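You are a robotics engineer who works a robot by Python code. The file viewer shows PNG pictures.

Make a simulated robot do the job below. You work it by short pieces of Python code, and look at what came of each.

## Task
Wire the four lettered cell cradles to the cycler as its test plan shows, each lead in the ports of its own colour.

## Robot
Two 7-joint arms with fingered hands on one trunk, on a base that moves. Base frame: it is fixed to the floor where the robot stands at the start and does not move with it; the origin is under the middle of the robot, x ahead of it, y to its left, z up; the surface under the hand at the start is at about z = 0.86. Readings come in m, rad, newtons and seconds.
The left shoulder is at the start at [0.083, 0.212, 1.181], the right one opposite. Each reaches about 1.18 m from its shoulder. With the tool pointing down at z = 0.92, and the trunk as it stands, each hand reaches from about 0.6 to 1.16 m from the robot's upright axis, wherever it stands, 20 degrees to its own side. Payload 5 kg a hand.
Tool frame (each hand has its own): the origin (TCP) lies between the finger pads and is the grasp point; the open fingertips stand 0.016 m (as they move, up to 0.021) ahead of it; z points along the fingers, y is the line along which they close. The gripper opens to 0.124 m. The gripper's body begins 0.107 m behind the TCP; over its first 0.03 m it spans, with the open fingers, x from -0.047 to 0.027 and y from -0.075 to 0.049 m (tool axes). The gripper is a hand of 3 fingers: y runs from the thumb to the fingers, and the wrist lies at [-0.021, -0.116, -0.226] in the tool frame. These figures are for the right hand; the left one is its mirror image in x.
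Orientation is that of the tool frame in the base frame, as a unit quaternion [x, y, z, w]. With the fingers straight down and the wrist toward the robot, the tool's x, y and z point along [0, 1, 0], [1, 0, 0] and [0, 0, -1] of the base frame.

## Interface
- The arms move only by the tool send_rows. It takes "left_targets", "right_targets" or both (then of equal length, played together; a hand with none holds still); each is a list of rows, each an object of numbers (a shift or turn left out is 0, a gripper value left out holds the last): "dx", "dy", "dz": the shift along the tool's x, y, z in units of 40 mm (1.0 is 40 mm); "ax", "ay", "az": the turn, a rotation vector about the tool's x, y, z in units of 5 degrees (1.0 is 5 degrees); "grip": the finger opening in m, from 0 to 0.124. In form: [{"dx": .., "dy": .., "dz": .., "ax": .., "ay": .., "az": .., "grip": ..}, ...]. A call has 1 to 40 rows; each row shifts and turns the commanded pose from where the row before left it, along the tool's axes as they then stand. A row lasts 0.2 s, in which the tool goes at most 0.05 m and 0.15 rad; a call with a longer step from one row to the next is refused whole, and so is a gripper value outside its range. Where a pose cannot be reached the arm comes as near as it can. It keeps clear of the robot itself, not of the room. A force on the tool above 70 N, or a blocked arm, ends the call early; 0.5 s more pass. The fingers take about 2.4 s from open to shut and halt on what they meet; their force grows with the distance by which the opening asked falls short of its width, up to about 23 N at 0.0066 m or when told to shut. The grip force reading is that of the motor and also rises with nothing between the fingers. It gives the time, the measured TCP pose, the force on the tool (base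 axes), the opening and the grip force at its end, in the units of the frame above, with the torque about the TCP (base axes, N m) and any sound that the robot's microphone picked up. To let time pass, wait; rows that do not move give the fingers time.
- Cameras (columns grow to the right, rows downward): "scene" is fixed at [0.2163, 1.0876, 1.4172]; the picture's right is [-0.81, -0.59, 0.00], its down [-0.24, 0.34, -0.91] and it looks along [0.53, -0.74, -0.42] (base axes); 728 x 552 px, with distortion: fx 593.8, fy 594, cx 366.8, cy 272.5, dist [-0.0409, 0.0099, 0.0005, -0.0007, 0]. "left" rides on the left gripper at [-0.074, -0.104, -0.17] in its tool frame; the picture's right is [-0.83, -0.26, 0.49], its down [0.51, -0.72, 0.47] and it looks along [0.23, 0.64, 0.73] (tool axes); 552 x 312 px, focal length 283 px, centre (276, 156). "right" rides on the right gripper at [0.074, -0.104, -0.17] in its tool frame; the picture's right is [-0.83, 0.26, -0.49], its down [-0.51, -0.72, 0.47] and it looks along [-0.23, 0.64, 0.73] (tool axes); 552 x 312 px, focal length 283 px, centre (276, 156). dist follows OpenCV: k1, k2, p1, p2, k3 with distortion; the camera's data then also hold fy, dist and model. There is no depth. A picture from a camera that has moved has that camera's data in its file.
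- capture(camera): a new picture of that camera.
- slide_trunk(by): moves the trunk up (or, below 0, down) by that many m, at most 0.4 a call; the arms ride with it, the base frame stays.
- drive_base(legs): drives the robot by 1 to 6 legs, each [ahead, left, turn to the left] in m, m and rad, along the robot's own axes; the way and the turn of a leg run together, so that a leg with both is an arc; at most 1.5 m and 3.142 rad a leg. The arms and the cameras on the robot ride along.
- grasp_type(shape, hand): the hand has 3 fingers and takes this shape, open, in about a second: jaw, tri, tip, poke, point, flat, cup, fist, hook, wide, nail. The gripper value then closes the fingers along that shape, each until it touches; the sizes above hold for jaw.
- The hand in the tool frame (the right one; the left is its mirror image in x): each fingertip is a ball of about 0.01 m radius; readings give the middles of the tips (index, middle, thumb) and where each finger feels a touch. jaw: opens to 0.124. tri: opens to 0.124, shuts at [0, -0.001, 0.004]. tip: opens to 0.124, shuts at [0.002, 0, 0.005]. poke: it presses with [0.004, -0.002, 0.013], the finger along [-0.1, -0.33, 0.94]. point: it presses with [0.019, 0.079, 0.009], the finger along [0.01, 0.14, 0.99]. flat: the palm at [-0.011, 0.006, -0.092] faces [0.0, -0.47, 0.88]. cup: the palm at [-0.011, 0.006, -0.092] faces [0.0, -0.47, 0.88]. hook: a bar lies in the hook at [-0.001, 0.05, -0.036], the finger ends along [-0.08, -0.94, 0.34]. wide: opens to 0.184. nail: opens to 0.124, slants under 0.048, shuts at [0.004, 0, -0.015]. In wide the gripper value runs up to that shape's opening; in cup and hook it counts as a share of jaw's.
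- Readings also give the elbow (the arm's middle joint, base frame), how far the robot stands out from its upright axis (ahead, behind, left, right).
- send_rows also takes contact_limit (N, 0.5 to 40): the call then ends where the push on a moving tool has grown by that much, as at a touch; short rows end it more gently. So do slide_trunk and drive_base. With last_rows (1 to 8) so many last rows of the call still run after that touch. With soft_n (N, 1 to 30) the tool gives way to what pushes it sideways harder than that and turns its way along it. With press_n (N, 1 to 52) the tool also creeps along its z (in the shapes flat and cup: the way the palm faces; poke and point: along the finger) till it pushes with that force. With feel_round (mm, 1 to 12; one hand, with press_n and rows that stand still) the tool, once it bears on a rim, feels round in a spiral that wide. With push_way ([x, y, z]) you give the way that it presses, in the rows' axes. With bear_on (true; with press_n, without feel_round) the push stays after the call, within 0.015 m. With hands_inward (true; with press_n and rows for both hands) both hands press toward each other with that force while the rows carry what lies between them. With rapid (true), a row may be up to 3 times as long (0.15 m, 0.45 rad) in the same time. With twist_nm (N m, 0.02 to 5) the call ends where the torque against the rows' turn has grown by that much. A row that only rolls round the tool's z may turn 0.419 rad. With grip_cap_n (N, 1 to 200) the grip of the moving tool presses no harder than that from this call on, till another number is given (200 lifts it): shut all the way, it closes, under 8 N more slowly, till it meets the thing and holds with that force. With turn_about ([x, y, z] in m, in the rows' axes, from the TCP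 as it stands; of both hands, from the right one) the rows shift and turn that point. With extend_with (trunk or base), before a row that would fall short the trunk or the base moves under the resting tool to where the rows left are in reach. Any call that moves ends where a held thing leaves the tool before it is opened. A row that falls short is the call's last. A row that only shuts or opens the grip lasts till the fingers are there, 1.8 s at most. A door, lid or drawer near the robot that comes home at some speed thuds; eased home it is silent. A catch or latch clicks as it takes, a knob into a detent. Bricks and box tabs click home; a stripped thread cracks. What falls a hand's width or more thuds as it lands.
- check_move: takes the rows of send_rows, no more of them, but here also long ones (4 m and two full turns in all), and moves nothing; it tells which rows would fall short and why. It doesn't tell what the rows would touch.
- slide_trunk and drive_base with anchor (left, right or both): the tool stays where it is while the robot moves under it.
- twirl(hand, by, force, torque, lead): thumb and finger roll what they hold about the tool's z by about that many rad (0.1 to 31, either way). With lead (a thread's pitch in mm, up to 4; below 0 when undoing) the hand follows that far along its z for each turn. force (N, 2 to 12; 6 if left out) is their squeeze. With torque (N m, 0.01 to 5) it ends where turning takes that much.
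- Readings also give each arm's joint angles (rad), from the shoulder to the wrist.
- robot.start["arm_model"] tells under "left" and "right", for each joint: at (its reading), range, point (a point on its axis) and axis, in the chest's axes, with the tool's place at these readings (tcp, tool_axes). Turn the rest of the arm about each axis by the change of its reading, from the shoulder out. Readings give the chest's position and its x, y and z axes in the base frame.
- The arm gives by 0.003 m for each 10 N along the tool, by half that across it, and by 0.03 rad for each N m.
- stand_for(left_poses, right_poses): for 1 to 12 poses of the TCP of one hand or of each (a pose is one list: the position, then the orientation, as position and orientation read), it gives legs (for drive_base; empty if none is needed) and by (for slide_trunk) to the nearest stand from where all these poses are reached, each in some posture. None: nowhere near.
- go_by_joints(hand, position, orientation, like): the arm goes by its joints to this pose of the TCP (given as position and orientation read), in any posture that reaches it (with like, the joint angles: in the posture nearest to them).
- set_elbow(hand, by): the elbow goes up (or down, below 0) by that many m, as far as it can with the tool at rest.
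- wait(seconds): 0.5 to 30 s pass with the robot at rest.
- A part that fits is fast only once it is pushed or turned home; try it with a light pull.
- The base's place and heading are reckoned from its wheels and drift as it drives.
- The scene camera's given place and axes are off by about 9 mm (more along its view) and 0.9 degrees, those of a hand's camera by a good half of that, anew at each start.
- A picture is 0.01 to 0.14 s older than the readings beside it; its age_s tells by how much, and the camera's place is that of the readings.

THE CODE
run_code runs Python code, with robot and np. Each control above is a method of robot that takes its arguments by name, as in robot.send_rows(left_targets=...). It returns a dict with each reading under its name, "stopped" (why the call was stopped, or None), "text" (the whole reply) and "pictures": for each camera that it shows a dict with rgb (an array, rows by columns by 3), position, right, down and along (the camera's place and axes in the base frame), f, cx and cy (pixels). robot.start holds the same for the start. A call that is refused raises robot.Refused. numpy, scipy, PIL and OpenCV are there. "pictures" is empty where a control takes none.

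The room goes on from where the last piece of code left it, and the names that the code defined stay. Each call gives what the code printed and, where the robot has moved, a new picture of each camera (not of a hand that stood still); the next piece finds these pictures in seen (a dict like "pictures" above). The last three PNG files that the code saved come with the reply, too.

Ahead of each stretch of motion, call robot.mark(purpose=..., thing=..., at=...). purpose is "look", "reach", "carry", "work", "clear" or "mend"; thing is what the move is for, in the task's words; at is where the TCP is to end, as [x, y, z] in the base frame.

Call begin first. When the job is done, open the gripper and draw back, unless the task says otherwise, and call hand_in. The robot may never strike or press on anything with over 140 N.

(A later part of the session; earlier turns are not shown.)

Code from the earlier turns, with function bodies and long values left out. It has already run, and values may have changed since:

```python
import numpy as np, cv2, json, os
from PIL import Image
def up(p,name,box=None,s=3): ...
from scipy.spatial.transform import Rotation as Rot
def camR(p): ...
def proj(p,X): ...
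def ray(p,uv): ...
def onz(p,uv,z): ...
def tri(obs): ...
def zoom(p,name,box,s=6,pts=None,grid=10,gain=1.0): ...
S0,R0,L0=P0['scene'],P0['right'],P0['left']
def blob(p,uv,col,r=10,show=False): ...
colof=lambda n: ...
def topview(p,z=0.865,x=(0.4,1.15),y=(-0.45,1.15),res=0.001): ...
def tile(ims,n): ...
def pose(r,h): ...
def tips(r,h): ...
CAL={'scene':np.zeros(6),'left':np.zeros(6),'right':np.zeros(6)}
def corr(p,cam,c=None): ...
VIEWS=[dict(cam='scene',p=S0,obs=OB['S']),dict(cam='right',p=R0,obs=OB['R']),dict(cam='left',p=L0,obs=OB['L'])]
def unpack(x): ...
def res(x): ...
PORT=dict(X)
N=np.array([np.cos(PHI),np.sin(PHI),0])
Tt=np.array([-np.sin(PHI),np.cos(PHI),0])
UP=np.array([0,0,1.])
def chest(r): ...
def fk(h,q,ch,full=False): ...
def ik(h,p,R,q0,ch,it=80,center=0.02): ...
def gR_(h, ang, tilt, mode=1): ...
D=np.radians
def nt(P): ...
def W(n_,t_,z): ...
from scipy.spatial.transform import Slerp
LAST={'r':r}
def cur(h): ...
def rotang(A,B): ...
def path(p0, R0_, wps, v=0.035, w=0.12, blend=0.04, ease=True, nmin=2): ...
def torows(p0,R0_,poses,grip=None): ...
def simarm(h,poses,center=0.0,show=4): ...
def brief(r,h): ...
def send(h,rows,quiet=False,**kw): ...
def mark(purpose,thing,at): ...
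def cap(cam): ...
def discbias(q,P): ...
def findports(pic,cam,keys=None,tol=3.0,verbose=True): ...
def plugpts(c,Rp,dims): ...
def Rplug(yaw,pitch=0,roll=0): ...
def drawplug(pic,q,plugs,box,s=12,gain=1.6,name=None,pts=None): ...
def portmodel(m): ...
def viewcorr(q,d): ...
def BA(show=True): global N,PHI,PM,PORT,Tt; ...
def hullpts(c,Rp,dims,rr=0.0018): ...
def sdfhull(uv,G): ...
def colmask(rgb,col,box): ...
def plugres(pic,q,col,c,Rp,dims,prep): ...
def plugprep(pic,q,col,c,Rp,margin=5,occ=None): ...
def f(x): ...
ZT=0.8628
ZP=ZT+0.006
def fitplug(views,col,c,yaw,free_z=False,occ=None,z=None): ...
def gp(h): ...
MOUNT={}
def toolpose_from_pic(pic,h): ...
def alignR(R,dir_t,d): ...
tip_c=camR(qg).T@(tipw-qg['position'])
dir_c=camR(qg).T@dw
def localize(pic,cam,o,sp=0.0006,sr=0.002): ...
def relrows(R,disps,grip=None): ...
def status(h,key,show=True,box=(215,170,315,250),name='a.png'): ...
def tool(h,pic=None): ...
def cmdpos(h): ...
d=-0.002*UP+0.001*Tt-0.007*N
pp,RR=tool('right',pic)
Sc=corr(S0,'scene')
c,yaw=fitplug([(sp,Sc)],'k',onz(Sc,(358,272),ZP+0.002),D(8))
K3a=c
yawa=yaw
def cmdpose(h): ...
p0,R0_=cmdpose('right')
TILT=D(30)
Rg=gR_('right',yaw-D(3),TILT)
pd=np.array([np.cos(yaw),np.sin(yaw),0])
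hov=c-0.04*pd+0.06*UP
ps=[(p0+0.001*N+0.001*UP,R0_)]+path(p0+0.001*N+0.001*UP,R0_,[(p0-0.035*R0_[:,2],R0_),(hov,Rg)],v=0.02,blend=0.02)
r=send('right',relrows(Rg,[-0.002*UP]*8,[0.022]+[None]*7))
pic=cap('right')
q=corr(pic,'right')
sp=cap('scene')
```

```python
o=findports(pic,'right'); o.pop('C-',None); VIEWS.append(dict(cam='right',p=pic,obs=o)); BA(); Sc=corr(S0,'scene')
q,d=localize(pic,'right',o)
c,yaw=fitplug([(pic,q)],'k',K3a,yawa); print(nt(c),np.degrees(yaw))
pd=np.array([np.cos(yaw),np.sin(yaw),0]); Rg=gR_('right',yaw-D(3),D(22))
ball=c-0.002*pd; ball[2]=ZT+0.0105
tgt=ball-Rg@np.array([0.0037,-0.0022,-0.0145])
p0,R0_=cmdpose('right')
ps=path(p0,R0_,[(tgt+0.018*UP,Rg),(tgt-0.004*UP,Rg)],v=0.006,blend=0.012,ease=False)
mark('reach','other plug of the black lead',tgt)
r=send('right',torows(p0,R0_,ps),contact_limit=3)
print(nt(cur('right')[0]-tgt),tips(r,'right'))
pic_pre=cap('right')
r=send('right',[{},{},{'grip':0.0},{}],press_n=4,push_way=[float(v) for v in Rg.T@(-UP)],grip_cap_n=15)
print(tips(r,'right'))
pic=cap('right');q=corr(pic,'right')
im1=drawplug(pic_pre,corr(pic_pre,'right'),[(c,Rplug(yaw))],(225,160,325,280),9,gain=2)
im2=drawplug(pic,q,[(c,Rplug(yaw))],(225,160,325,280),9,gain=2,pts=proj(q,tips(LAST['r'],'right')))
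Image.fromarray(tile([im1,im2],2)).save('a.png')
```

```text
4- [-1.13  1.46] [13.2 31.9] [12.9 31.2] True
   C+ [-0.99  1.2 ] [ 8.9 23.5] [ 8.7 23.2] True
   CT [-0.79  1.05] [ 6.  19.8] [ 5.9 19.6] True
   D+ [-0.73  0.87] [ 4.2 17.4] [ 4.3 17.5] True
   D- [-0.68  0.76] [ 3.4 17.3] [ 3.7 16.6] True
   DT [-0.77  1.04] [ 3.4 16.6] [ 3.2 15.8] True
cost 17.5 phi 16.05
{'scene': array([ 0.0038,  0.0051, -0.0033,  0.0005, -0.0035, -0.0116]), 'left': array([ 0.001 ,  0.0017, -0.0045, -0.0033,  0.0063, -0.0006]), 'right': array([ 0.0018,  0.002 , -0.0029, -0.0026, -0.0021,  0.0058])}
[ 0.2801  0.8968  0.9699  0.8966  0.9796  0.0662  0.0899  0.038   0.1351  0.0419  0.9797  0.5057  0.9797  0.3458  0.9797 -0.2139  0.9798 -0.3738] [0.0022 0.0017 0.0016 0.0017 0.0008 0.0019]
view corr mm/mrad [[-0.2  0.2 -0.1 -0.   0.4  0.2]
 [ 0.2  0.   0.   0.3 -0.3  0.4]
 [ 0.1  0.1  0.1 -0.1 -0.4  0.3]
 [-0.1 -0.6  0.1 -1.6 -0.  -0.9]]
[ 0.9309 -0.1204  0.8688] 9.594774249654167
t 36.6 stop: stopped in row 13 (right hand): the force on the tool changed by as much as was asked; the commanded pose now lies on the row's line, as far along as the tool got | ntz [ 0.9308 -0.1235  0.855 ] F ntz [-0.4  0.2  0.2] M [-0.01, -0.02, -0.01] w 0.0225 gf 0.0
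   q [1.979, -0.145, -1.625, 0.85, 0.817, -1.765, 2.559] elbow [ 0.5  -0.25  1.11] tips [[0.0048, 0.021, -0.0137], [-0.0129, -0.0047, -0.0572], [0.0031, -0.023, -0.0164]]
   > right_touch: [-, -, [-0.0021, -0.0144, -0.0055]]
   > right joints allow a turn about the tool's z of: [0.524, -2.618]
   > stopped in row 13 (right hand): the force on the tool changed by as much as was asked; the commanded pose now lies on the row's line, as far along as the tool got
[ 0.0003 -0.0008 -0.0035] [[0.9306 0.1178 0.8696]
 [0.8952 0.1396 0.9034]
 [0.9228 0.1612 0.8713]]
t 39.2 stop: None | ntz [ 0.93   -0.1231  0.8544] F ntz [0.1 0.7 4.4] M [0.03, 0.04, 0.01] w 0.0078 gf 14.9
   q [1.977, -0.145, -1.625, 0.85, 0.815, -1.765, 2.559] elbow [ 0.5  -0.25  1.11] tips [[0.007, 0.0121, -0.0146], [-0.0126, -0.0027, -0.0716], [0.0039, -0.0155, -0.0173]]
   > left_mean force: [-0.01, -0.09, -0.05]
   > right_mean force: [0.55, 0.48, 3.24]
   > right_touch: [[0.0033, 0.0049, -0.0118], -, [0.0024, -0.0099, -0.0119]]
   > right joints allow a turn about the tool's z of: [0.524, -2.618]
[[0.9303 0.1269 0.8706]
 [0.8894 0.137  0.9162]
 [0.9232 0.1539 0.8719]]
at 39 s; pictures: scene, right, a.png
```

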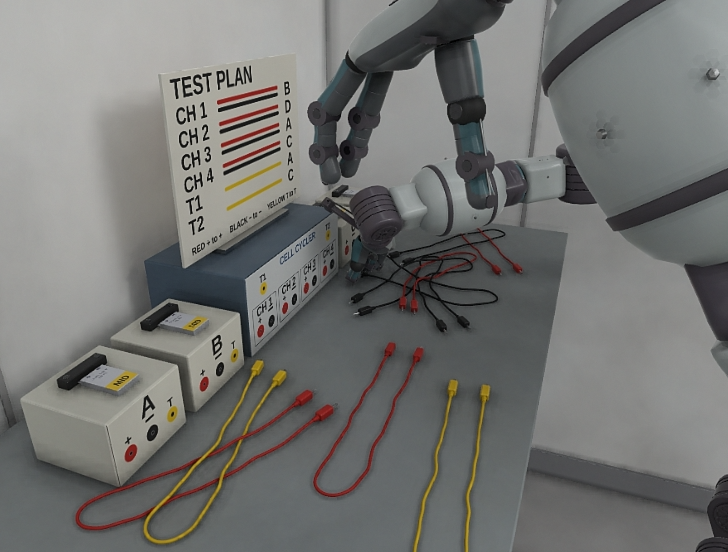

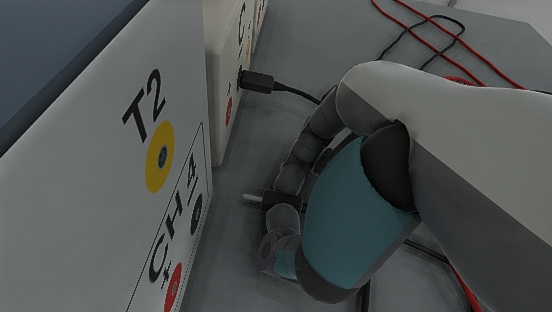

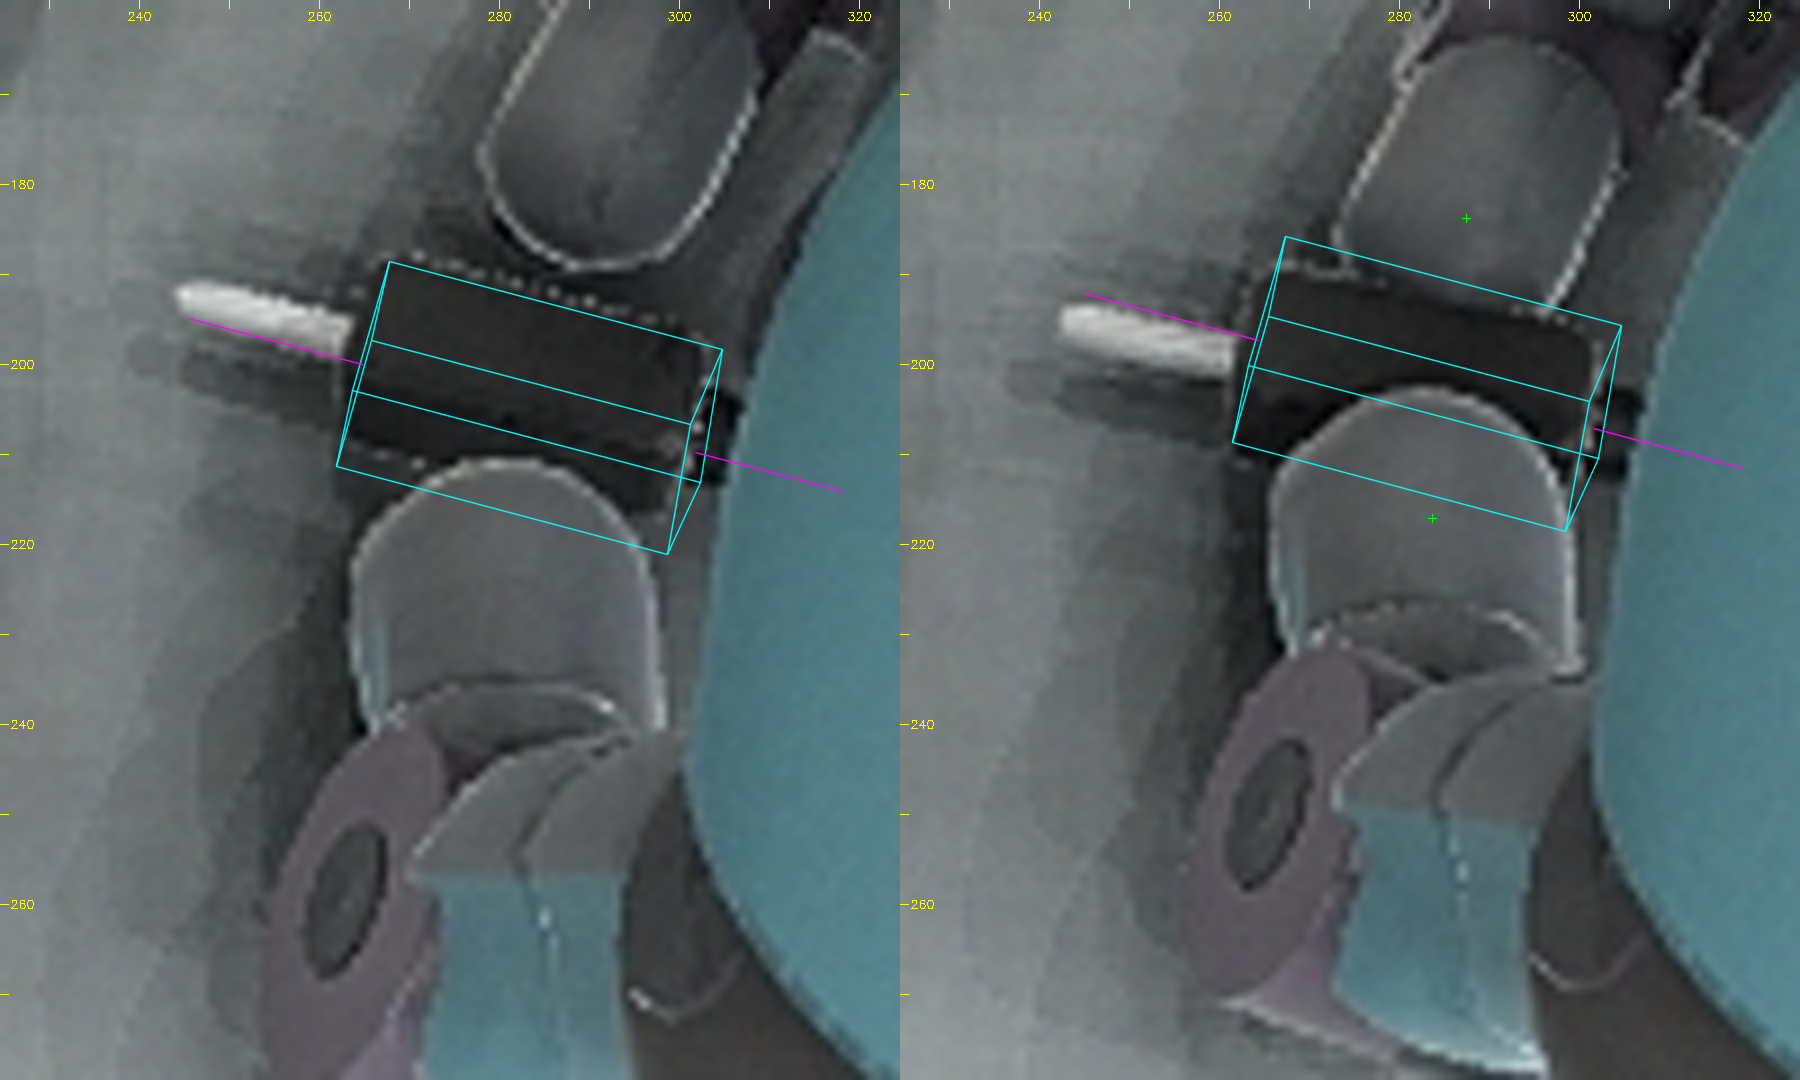

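```python
ZT=PORT['4-'][2]-0.035; ZP=ZT+0.006
o=findports(pic,'right',verbose=True); o.pop('C-',None)
qg,d=localize(pic,'right',o); print(d*1000)
for uv,x in (((265.5,250),0.016),):
    pp,RR=tool('right',pic); dr=RR.T@ray(qg,uv); c0=RR.T@(qg['position']-pp); print('thumb knuckle',c0+dr*(x-c0[0])/dr[0])
def inhand(qg,tipuv,rootuv,z=None):
    global tip_c,dir_c
    z=ZP if z is None else z
    tipw=onz(qg,tipuv,z); rootw=onz(qg,rootuv,z); dw=(tipw-rootw); print('pin len',np.linalg.norm(dw).round(4),end=' '); dw/=np.linalg.norm(dw)
    print('yaw',np.degrees(np.arctan2(dw[1],dw[0])).round(1))
    tip_c=camR(qg).T@(tipw-qg['position']); dir_c=camR(qg).T@dw
def camtool(h):
    t,Rm=MOUNT[h]; c=CAL[h]; return t+Rm@c[:3],Rm@Rot.from_rotvec(c[3:]).as_matrix()
def intool(h):
    t,Rm=camtool(h); return t+Rm@tip_c,Rm@dir_c
inhand(qg,(242.3,194.8),(262.5,199.2))
tip_t,dir_t=intool('right'); print(tip_t,dir_t)
p0,R0_=cmdpose('right')
Ri=Rot.from_rotvec(D(10)*N).as_matrix()@alignR(R0_,dir_t,N)
print('y axis',nt(Ri[:,1]))
pre=PORT['4-']-0.010*N-Ri@tip_t
ps=path(p0,R0_,[(p0+0.025*UP-0.003*N,R0_),(pre-0.006*N+0.002*UP,Ri),(pre,Ri)],v=0.012,blend=0.015)
rows=torows(p0,R0_,ps); print(robot.check_move(right_targets=rows)['text'])
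mark('carry','black lead plug to CH 4 minus',pre+0.024*N)
r=send('right',rows,grip_cap_n=200)
pic,q2,tw=status('right','4-',box=(205,160,325,250))
pp,RR=tool('right',pic);print('cmd',nt(cmdpos('right')),'pic',nt(pp),'pre',nt(pre))
```

```text
4- [-1.82 -0.63] [ 7.9 42.5] [ 7.5 41.8] True
   C+ [-1.34 -0.6 ] [ 4.5 30.1] [ 4.2 30.2] True
   D+ [-1.11  0.63] [ 2.2 24.2] [ 1.7 22.3] True
[-1.0117  0.3624 -0.1087 -2.8077  0.2528 -0.3877]
thumb knuckle [ 0.016  -0.0484 -0.0373]
pin len 0.0146 yaw 12.6
[ 0.0316 -0.0049 -0.0016] [ 0.923  -0.1025  0.3709]
y axis [-0.1025 -0.9795 -0.1736]
every row is in reach
right fingertips at the last pose, as now bent (base frame): [[0.932, 0.162, 0.897], [0.893, 0.162, 0.945], [0.924, 0.188, 0.904]]
t 41.3 stop: None | ntz [ 0.9395 -0.0882  0.8862] F ntz [-0.2  0.6 -0.3] M [-0.02, 0.01, -0.01] w 0.0062 gf 10.2
   q [1.99, -0.124, -1.506, 0.883, 0.866, -1.71, 2.517] elbow [ 0.5  -0.26  1.12] tips [[0.0063, 0.012, -0.0134], [-0.0131, -0.0015, -0.0716], [0.0032, -0.0151, -0.0175]]
   > right_touch: [[0.004, 0.0048, -0.0134], -, [0.0024, -0.0072, -0.016]]
   > right joints allow a turn about the tool's z of: [0.698, -3.84]
ports ['C+', 'CT'] loc [-0.6  0.5  0.1 -0.6  0.5 -0.8] tip-port mm [-10.8   0.1   2.4]
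cmd [ 0.9405 -0.0871  0.8836] pic [ 0.9404 -0.0877  0.8859] pre [ 0.9405 -0.0872  0.8834]
at 41 s; pictures: scene, right, a.png
```

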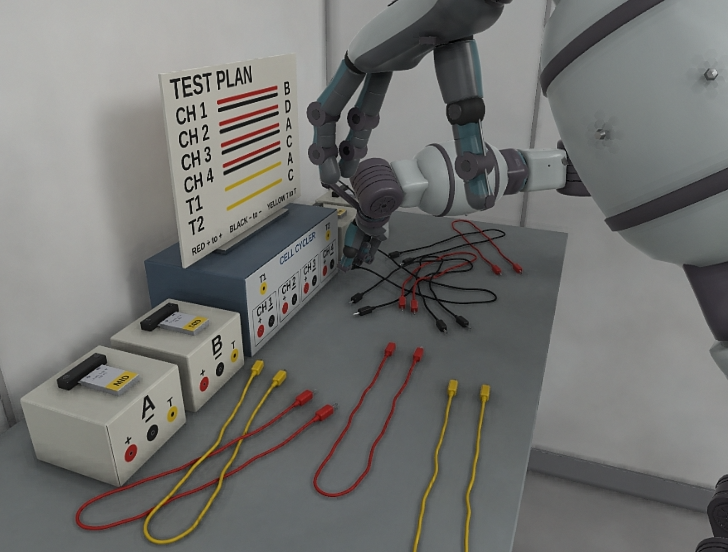

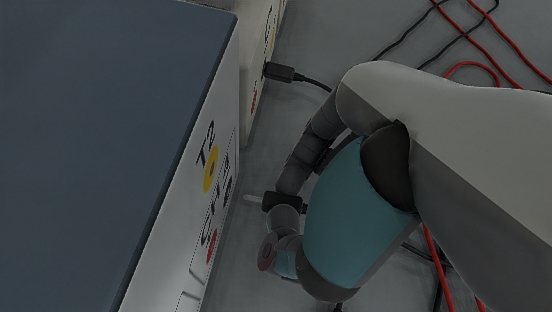

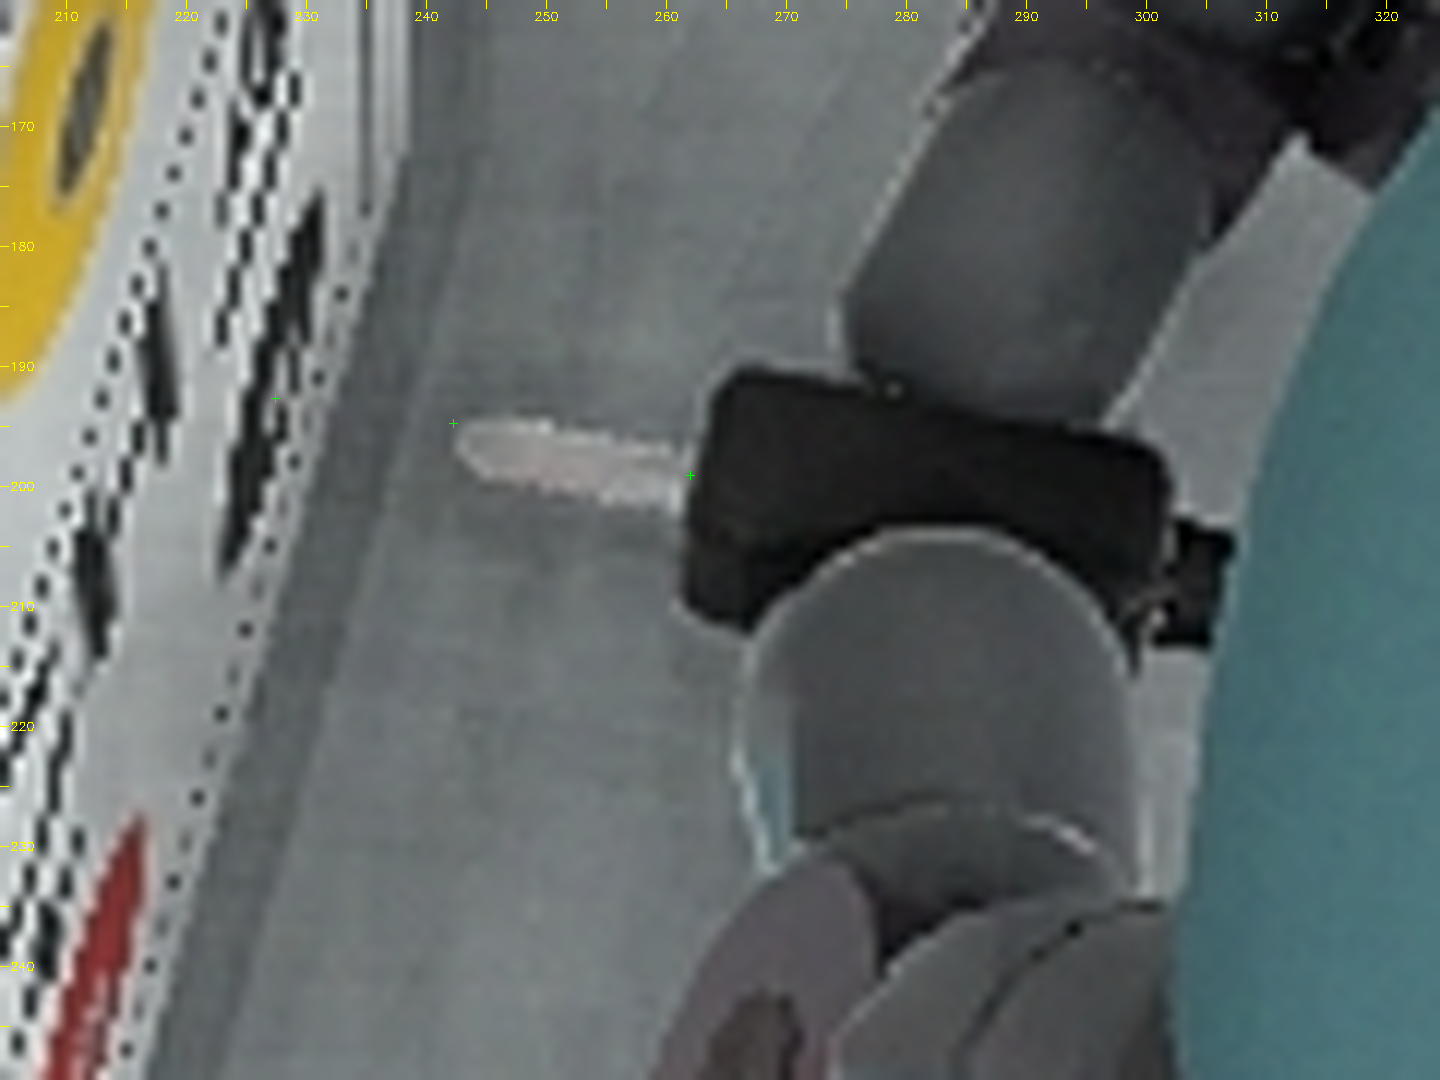

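```python
nrm_c=camR(qg).T@UP
def inhand_update(q,tipuv,rootuv,share=0.0):
    # share: part of the image shift put down to pitch instead of yaw
    global tip_c,dir_c
    Rq=camR(q); out=[]
    side=np.cross(nrm_c,dir_c)
    for uv in (tipuv,rootuv):
        dr=Rq.T@ray(q,uv)
        a=dr*(tip_c@nrm_c)/(dr@nrm_c); b=dr*(tip_c@side)/(dr@side)
        out.append(a*(1-share)+b*share)
    d=out[0]-out[1]; d/=np.linalg.norm(d)
    print('tip shift mm',(nt(Rq@(out[0]-tip_c))*1000).round(1),'dir ntz',nt(Rq@d).round(3))
    tip_c,dir_c=out[0],d
inhand_update(q2,(242.3,196.5),(262,199.7),0.3)
tip_t,dir_t=intool('right')
tw=q2['position']+camR(q2)@tip_c; e=PORT['4-']-tw; print(nt(e))
def approach_rows(h,e,RR,depth=0.012,dfrac=1.0):
    tip_t,dir_t=intool(h)
    R1=alignR(RR,dir_t,N); R1=Rot.from_rotvec(dfrac*Rot.from_matrix(R1@RR.T).as_rotvec()).as_matrix()@RR
    en=e@N; lat=e-en*N; t0=RR@tip_t; ps=[]
    for f in (0.5,1.0):
        Rf=Slerp([0,1],Rot.from_matrix([RR,R1]))(f).as_matrix()
        ps.append((t0+f*(lat+(en-0.004)*N)-Rf@tip_t,Rf))
    k=int(np.ceil((depth+0.004)/0.002))
    for i in range(k): ps.append((ps[1][0]+(i+1)*(depth+0.004)/k*N,R1))
    return torows(np.zeros(3),RR,ps),R1
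rows,R1=approach_rows('right',e,RR,0.010)
mark('work','black lead plug into CH 4 minus',pp+e+0.014*N)
r=send('right',rows+[{},{}],contact_limit=4)
pic,q2,tw=status('right','4-',box=(205,160,325,250))
pp,RR=tool('right',pic);print('cmd',nt(cmdpos('right')),'pic',nt(pp))
```

```text
tip shift mm [-0.3  1.  -0.5] dir ntz [ 0.999  0.045 -0.028]
[ 0.011  -0.0011 -0.0019]
t 43.5 stop: stopped in row 8 (right hand): the force on the tool changed by as much as was asked; the commanded pose now lies on the row's line, as far along as the tool got | ntz [ 0.9574 -0.0886  0.8821] F ntz [-0.  -0.7  1.2] M [0.01, 0.01, 0.01] w 0.0062 gf 16.3
   q [1.99, -0.169, -1.522, 0.784, 0.862, -1.669, 2.536] elbow [ 0.5  -0.24  1.12] tips [[0.0063, 0.012, -0.0134], [-0.0131, -0.0015, -0.0716], [0.0032, -0.0151, -0.0175]]
   > right_touch: [[0.0029, 0.005, -0.0111], -, [0.0018, -0.0079, -0.0128]]
   > right joints allow a turn about the tool's z of: [0.524, -3.84]
   > stopped in row 8 (right hand): the force on the tool changed by as much as was asked; the commanded pose now lies on the row's line, as far along as the tool got
ports ['T2', 'C+'] loc [-0.3  0.4 -0.1 -0.1 -0.3  0.7] tip-port mm [ 5.1  0.7 -0.4]
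cmd [ 0.9565 -0.0866  0.8811] pic [ 0.9563 -0.0867  0.8828]
at 43 s; pictures: scene, right, a.png
```

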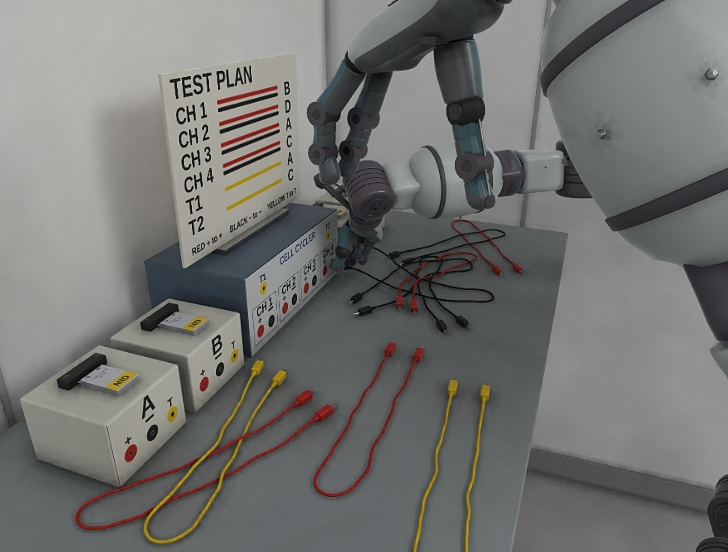

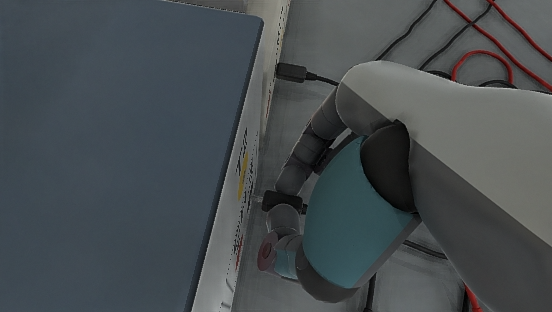

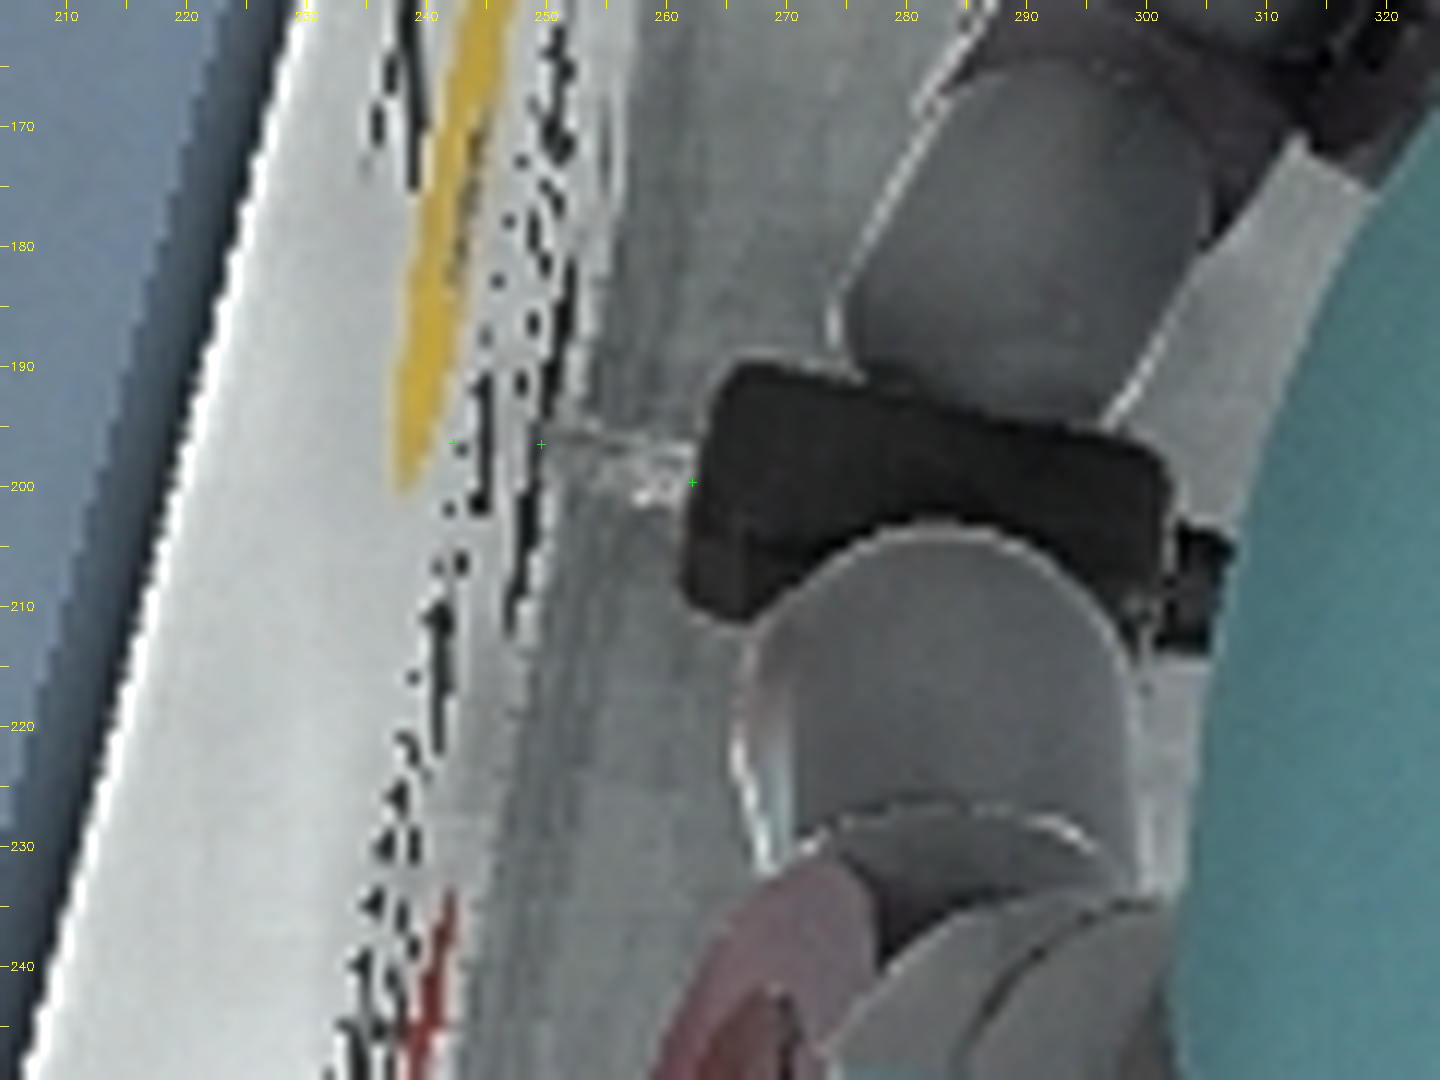

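```python
d=0.008*N+0.0015*UP
r=send('right',relrows(RR,[d/3]*3+[0*UP]*5),press_n=18,push_way=[float(v) for v in RR.T@N])
print(nt(r['right_mean force']))
pic,q2,tw=status('right','4-',box=(205,160,325,250))
pp,RR=tool('right',pic);print('cmd',nt(cmdpos('right')),'pic',nt(pp))
```

```text
t 45.2 stop: None | ntz [ 0.9679 -0.0876  0.8829] F ntz [-14.   -1.2  -0.9] M [0.06, -0.13, -0.01] w 0.0055 gf 22.5
   q [1.993, -0.208, -1.517, 0.7, 0.857, -1.641, 2.498] elbow [ 0.5  -0.22  1.12] tips [[0.0063, 0.012, -0.0134], [-0.0131, -0.0015, -0.0716], [0.0031, -0.015, -0.0166]]
   > left_mean force: [0.02, 0.23, -0.12]
   > right_mean force: [-9.7, -4.7, -0.96]
   > right_touch: [[0.0019, 0.0053, -0.0089], -, [0.0011, -0.0068, -0.0112]]
   > right joints allow a turn about the tool's z of: [0.175, -3.665]
   > heard: snap
[-10.6213  -1.835   -0.96  ]
ports [] loc [0. 0. 0. 0. 0. 0.] tip-port mm [16.2 -0.8  1. ]
cmd [ 0.9715 -0.0871  0.8831] pic [ 0.9674 -0.0877  0.8842]
at 45 s; pictures: scene, right, a.png
```

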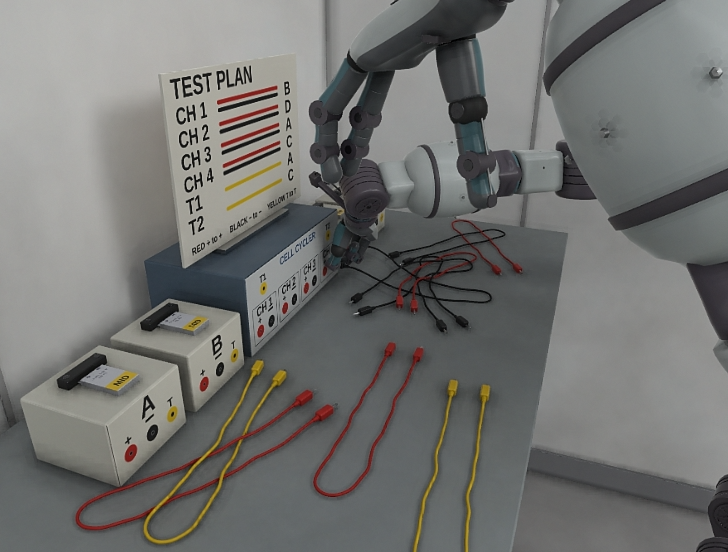

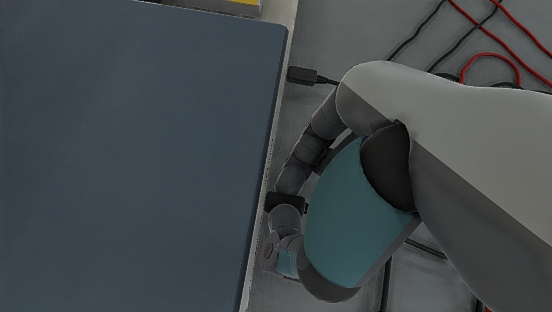

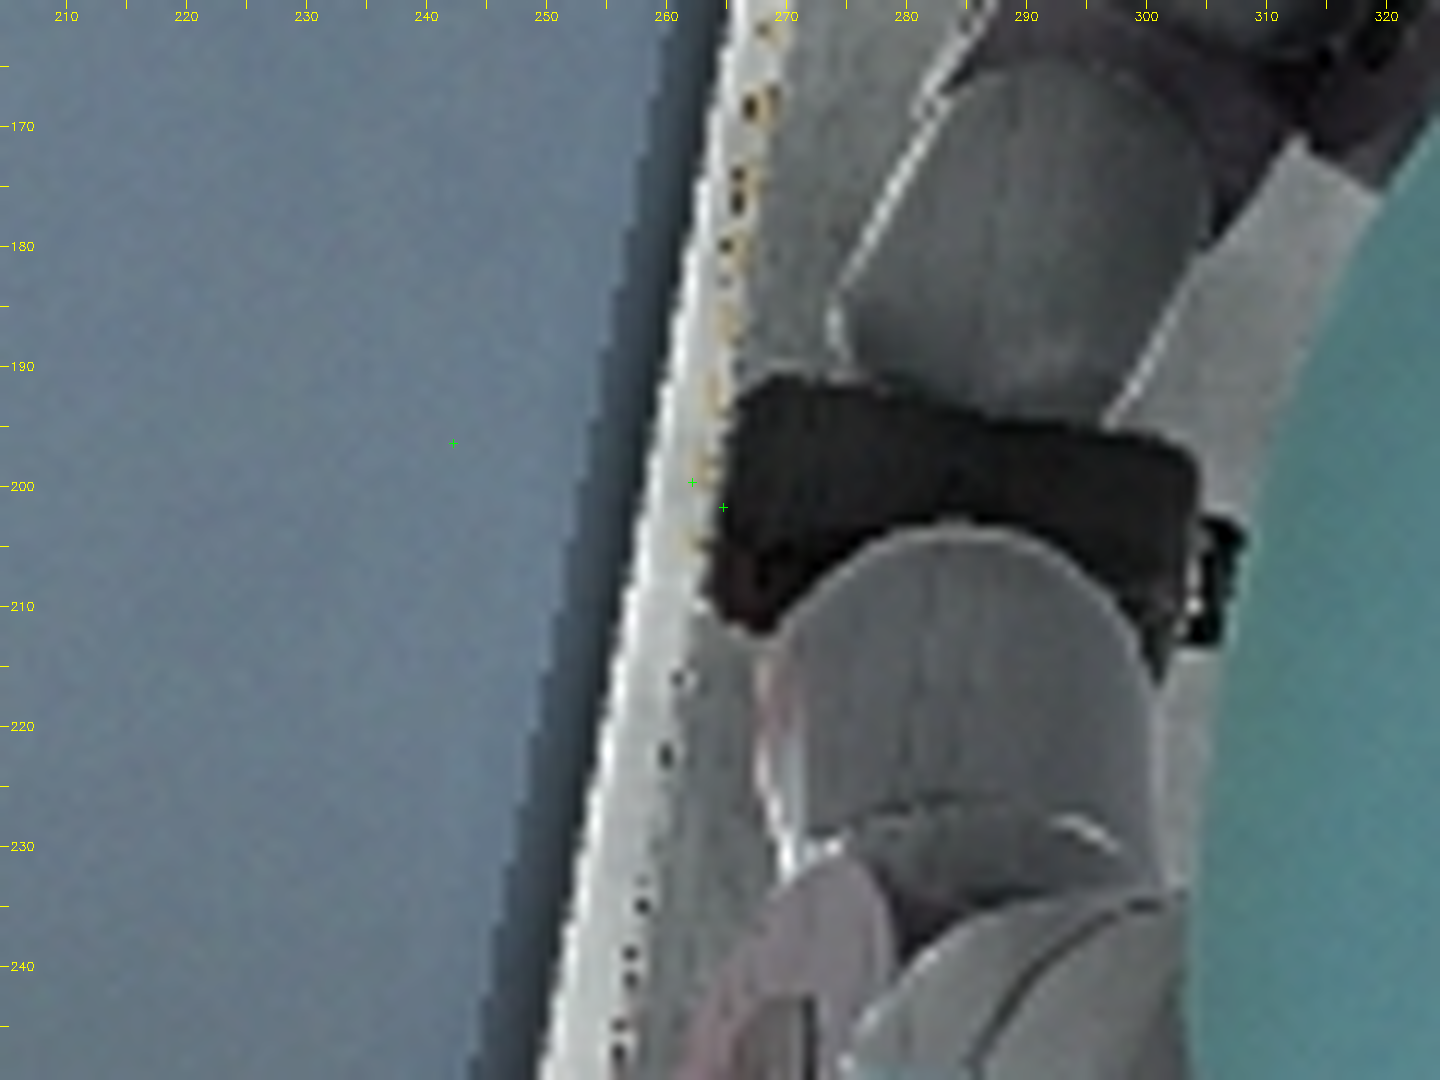

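```python
def pull(h,thing,back=0.0055):
    pp,RR=tool(h); f=np.array(LAST['r'][h+'_force']); d=-back*N
    mark('work',thing+', light pull',pp-0.003*N)
    r=send(h,relrows(RR,[d/2,d/2]+[0*UP]*3),press_n=4,push_way=[float(v) for v in RR.T@-N],quiet=True)
    p2,_=tool(h)
    print('pull: F',nt(r[h+'_mean force']).round(1),'moved mm',(nt(p2-pp)*1000).round(1),'w',r[h+'_grip_width'],r['stopped'],[l for l in r['text'].split('\n') if 'heard' in l])
    return r
for uv,x in (((297,158),0.006),):
    dr=RR.T@ray(q2,uv); c0=RR.T@(q2['position']-pp); print('index knuckle',c0+dr*(x-c0[0])/dr[0])
r=pull('right','black lead plug in CH 4 minus')
pic,q2,tw=status('right','4-',box=(205,160,325,250),name='b.png')
sp=cap('scene');zoom(sp,'a.png',(320,200,560,360),7,gain=1.5)
def topnt(p,z=None,nr=(0.48,1.02),tr=(-0.6,0.72),res=0.0008,gain=1.5):
    z=ZT+0.004 if z is None else z
    ns=np.arange(nr[1],nr[0],-res); ts=np.arange(tr[1],tr[0],-res)
    Tm,Nm=np.meshgrid(ts,ns); Wp=np.outer(Nm.ravel(),N)+np.outer(Tm.ravel(),Tt)+z*UP
    uv=proj(p,Wp); dep=(Wp-p['position'])@p['along']; uv[dep<0.02]=-100
    uv=uv.reshape(Nm.shape+(2,)).astype(np.float32)
    o=cv2.remap(np.clip(p['rgb']*gain,0,255).astype(np.uint8),uv[...,0],uv[...,1],cv2.INTER_CUBIC)
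    st_=0.05
    for a in np.arange(np.ceil(nr[0]/st_)*st_,nr[1],st_):
        r_=int((nr[1]-a)/res); cv2.putText(o,'%.2f'%a,(2,r_+4),0,0.45,(0,255,255),1)
        for b in np.arange(np.ceil(tr[0]/st_)*st_,tr[1],st_): cv2.circle(o,(int((tr[1]-b)/res),r_),1,(0,255,255),-1)
    for b in np.arange(np.ceil(tr[0]/st_)*st_,tr[1],st_): cv2.putText(o,'%.2f'%b,(int((tr[1]-b)/res)-17,14),0,0.42,(0,255,255),1)
    return o
Image.fromarray(topnt(corr(sp,'scene'))).save('c.png')
```

```text
index knuckle [ 0.006   0.0382 -0.0172]
pull: F [ 7.1 -0.2  0.7] moved mm [-4.  -0.8 -0.4] w 0.005 None []
ports [] loc [0. 0. 0. 0. 0. 0.] tip-port mm [12.2 -1.5  0.5]
at 46 s; pictures: scene, right, b.png, a.png, c.png
```

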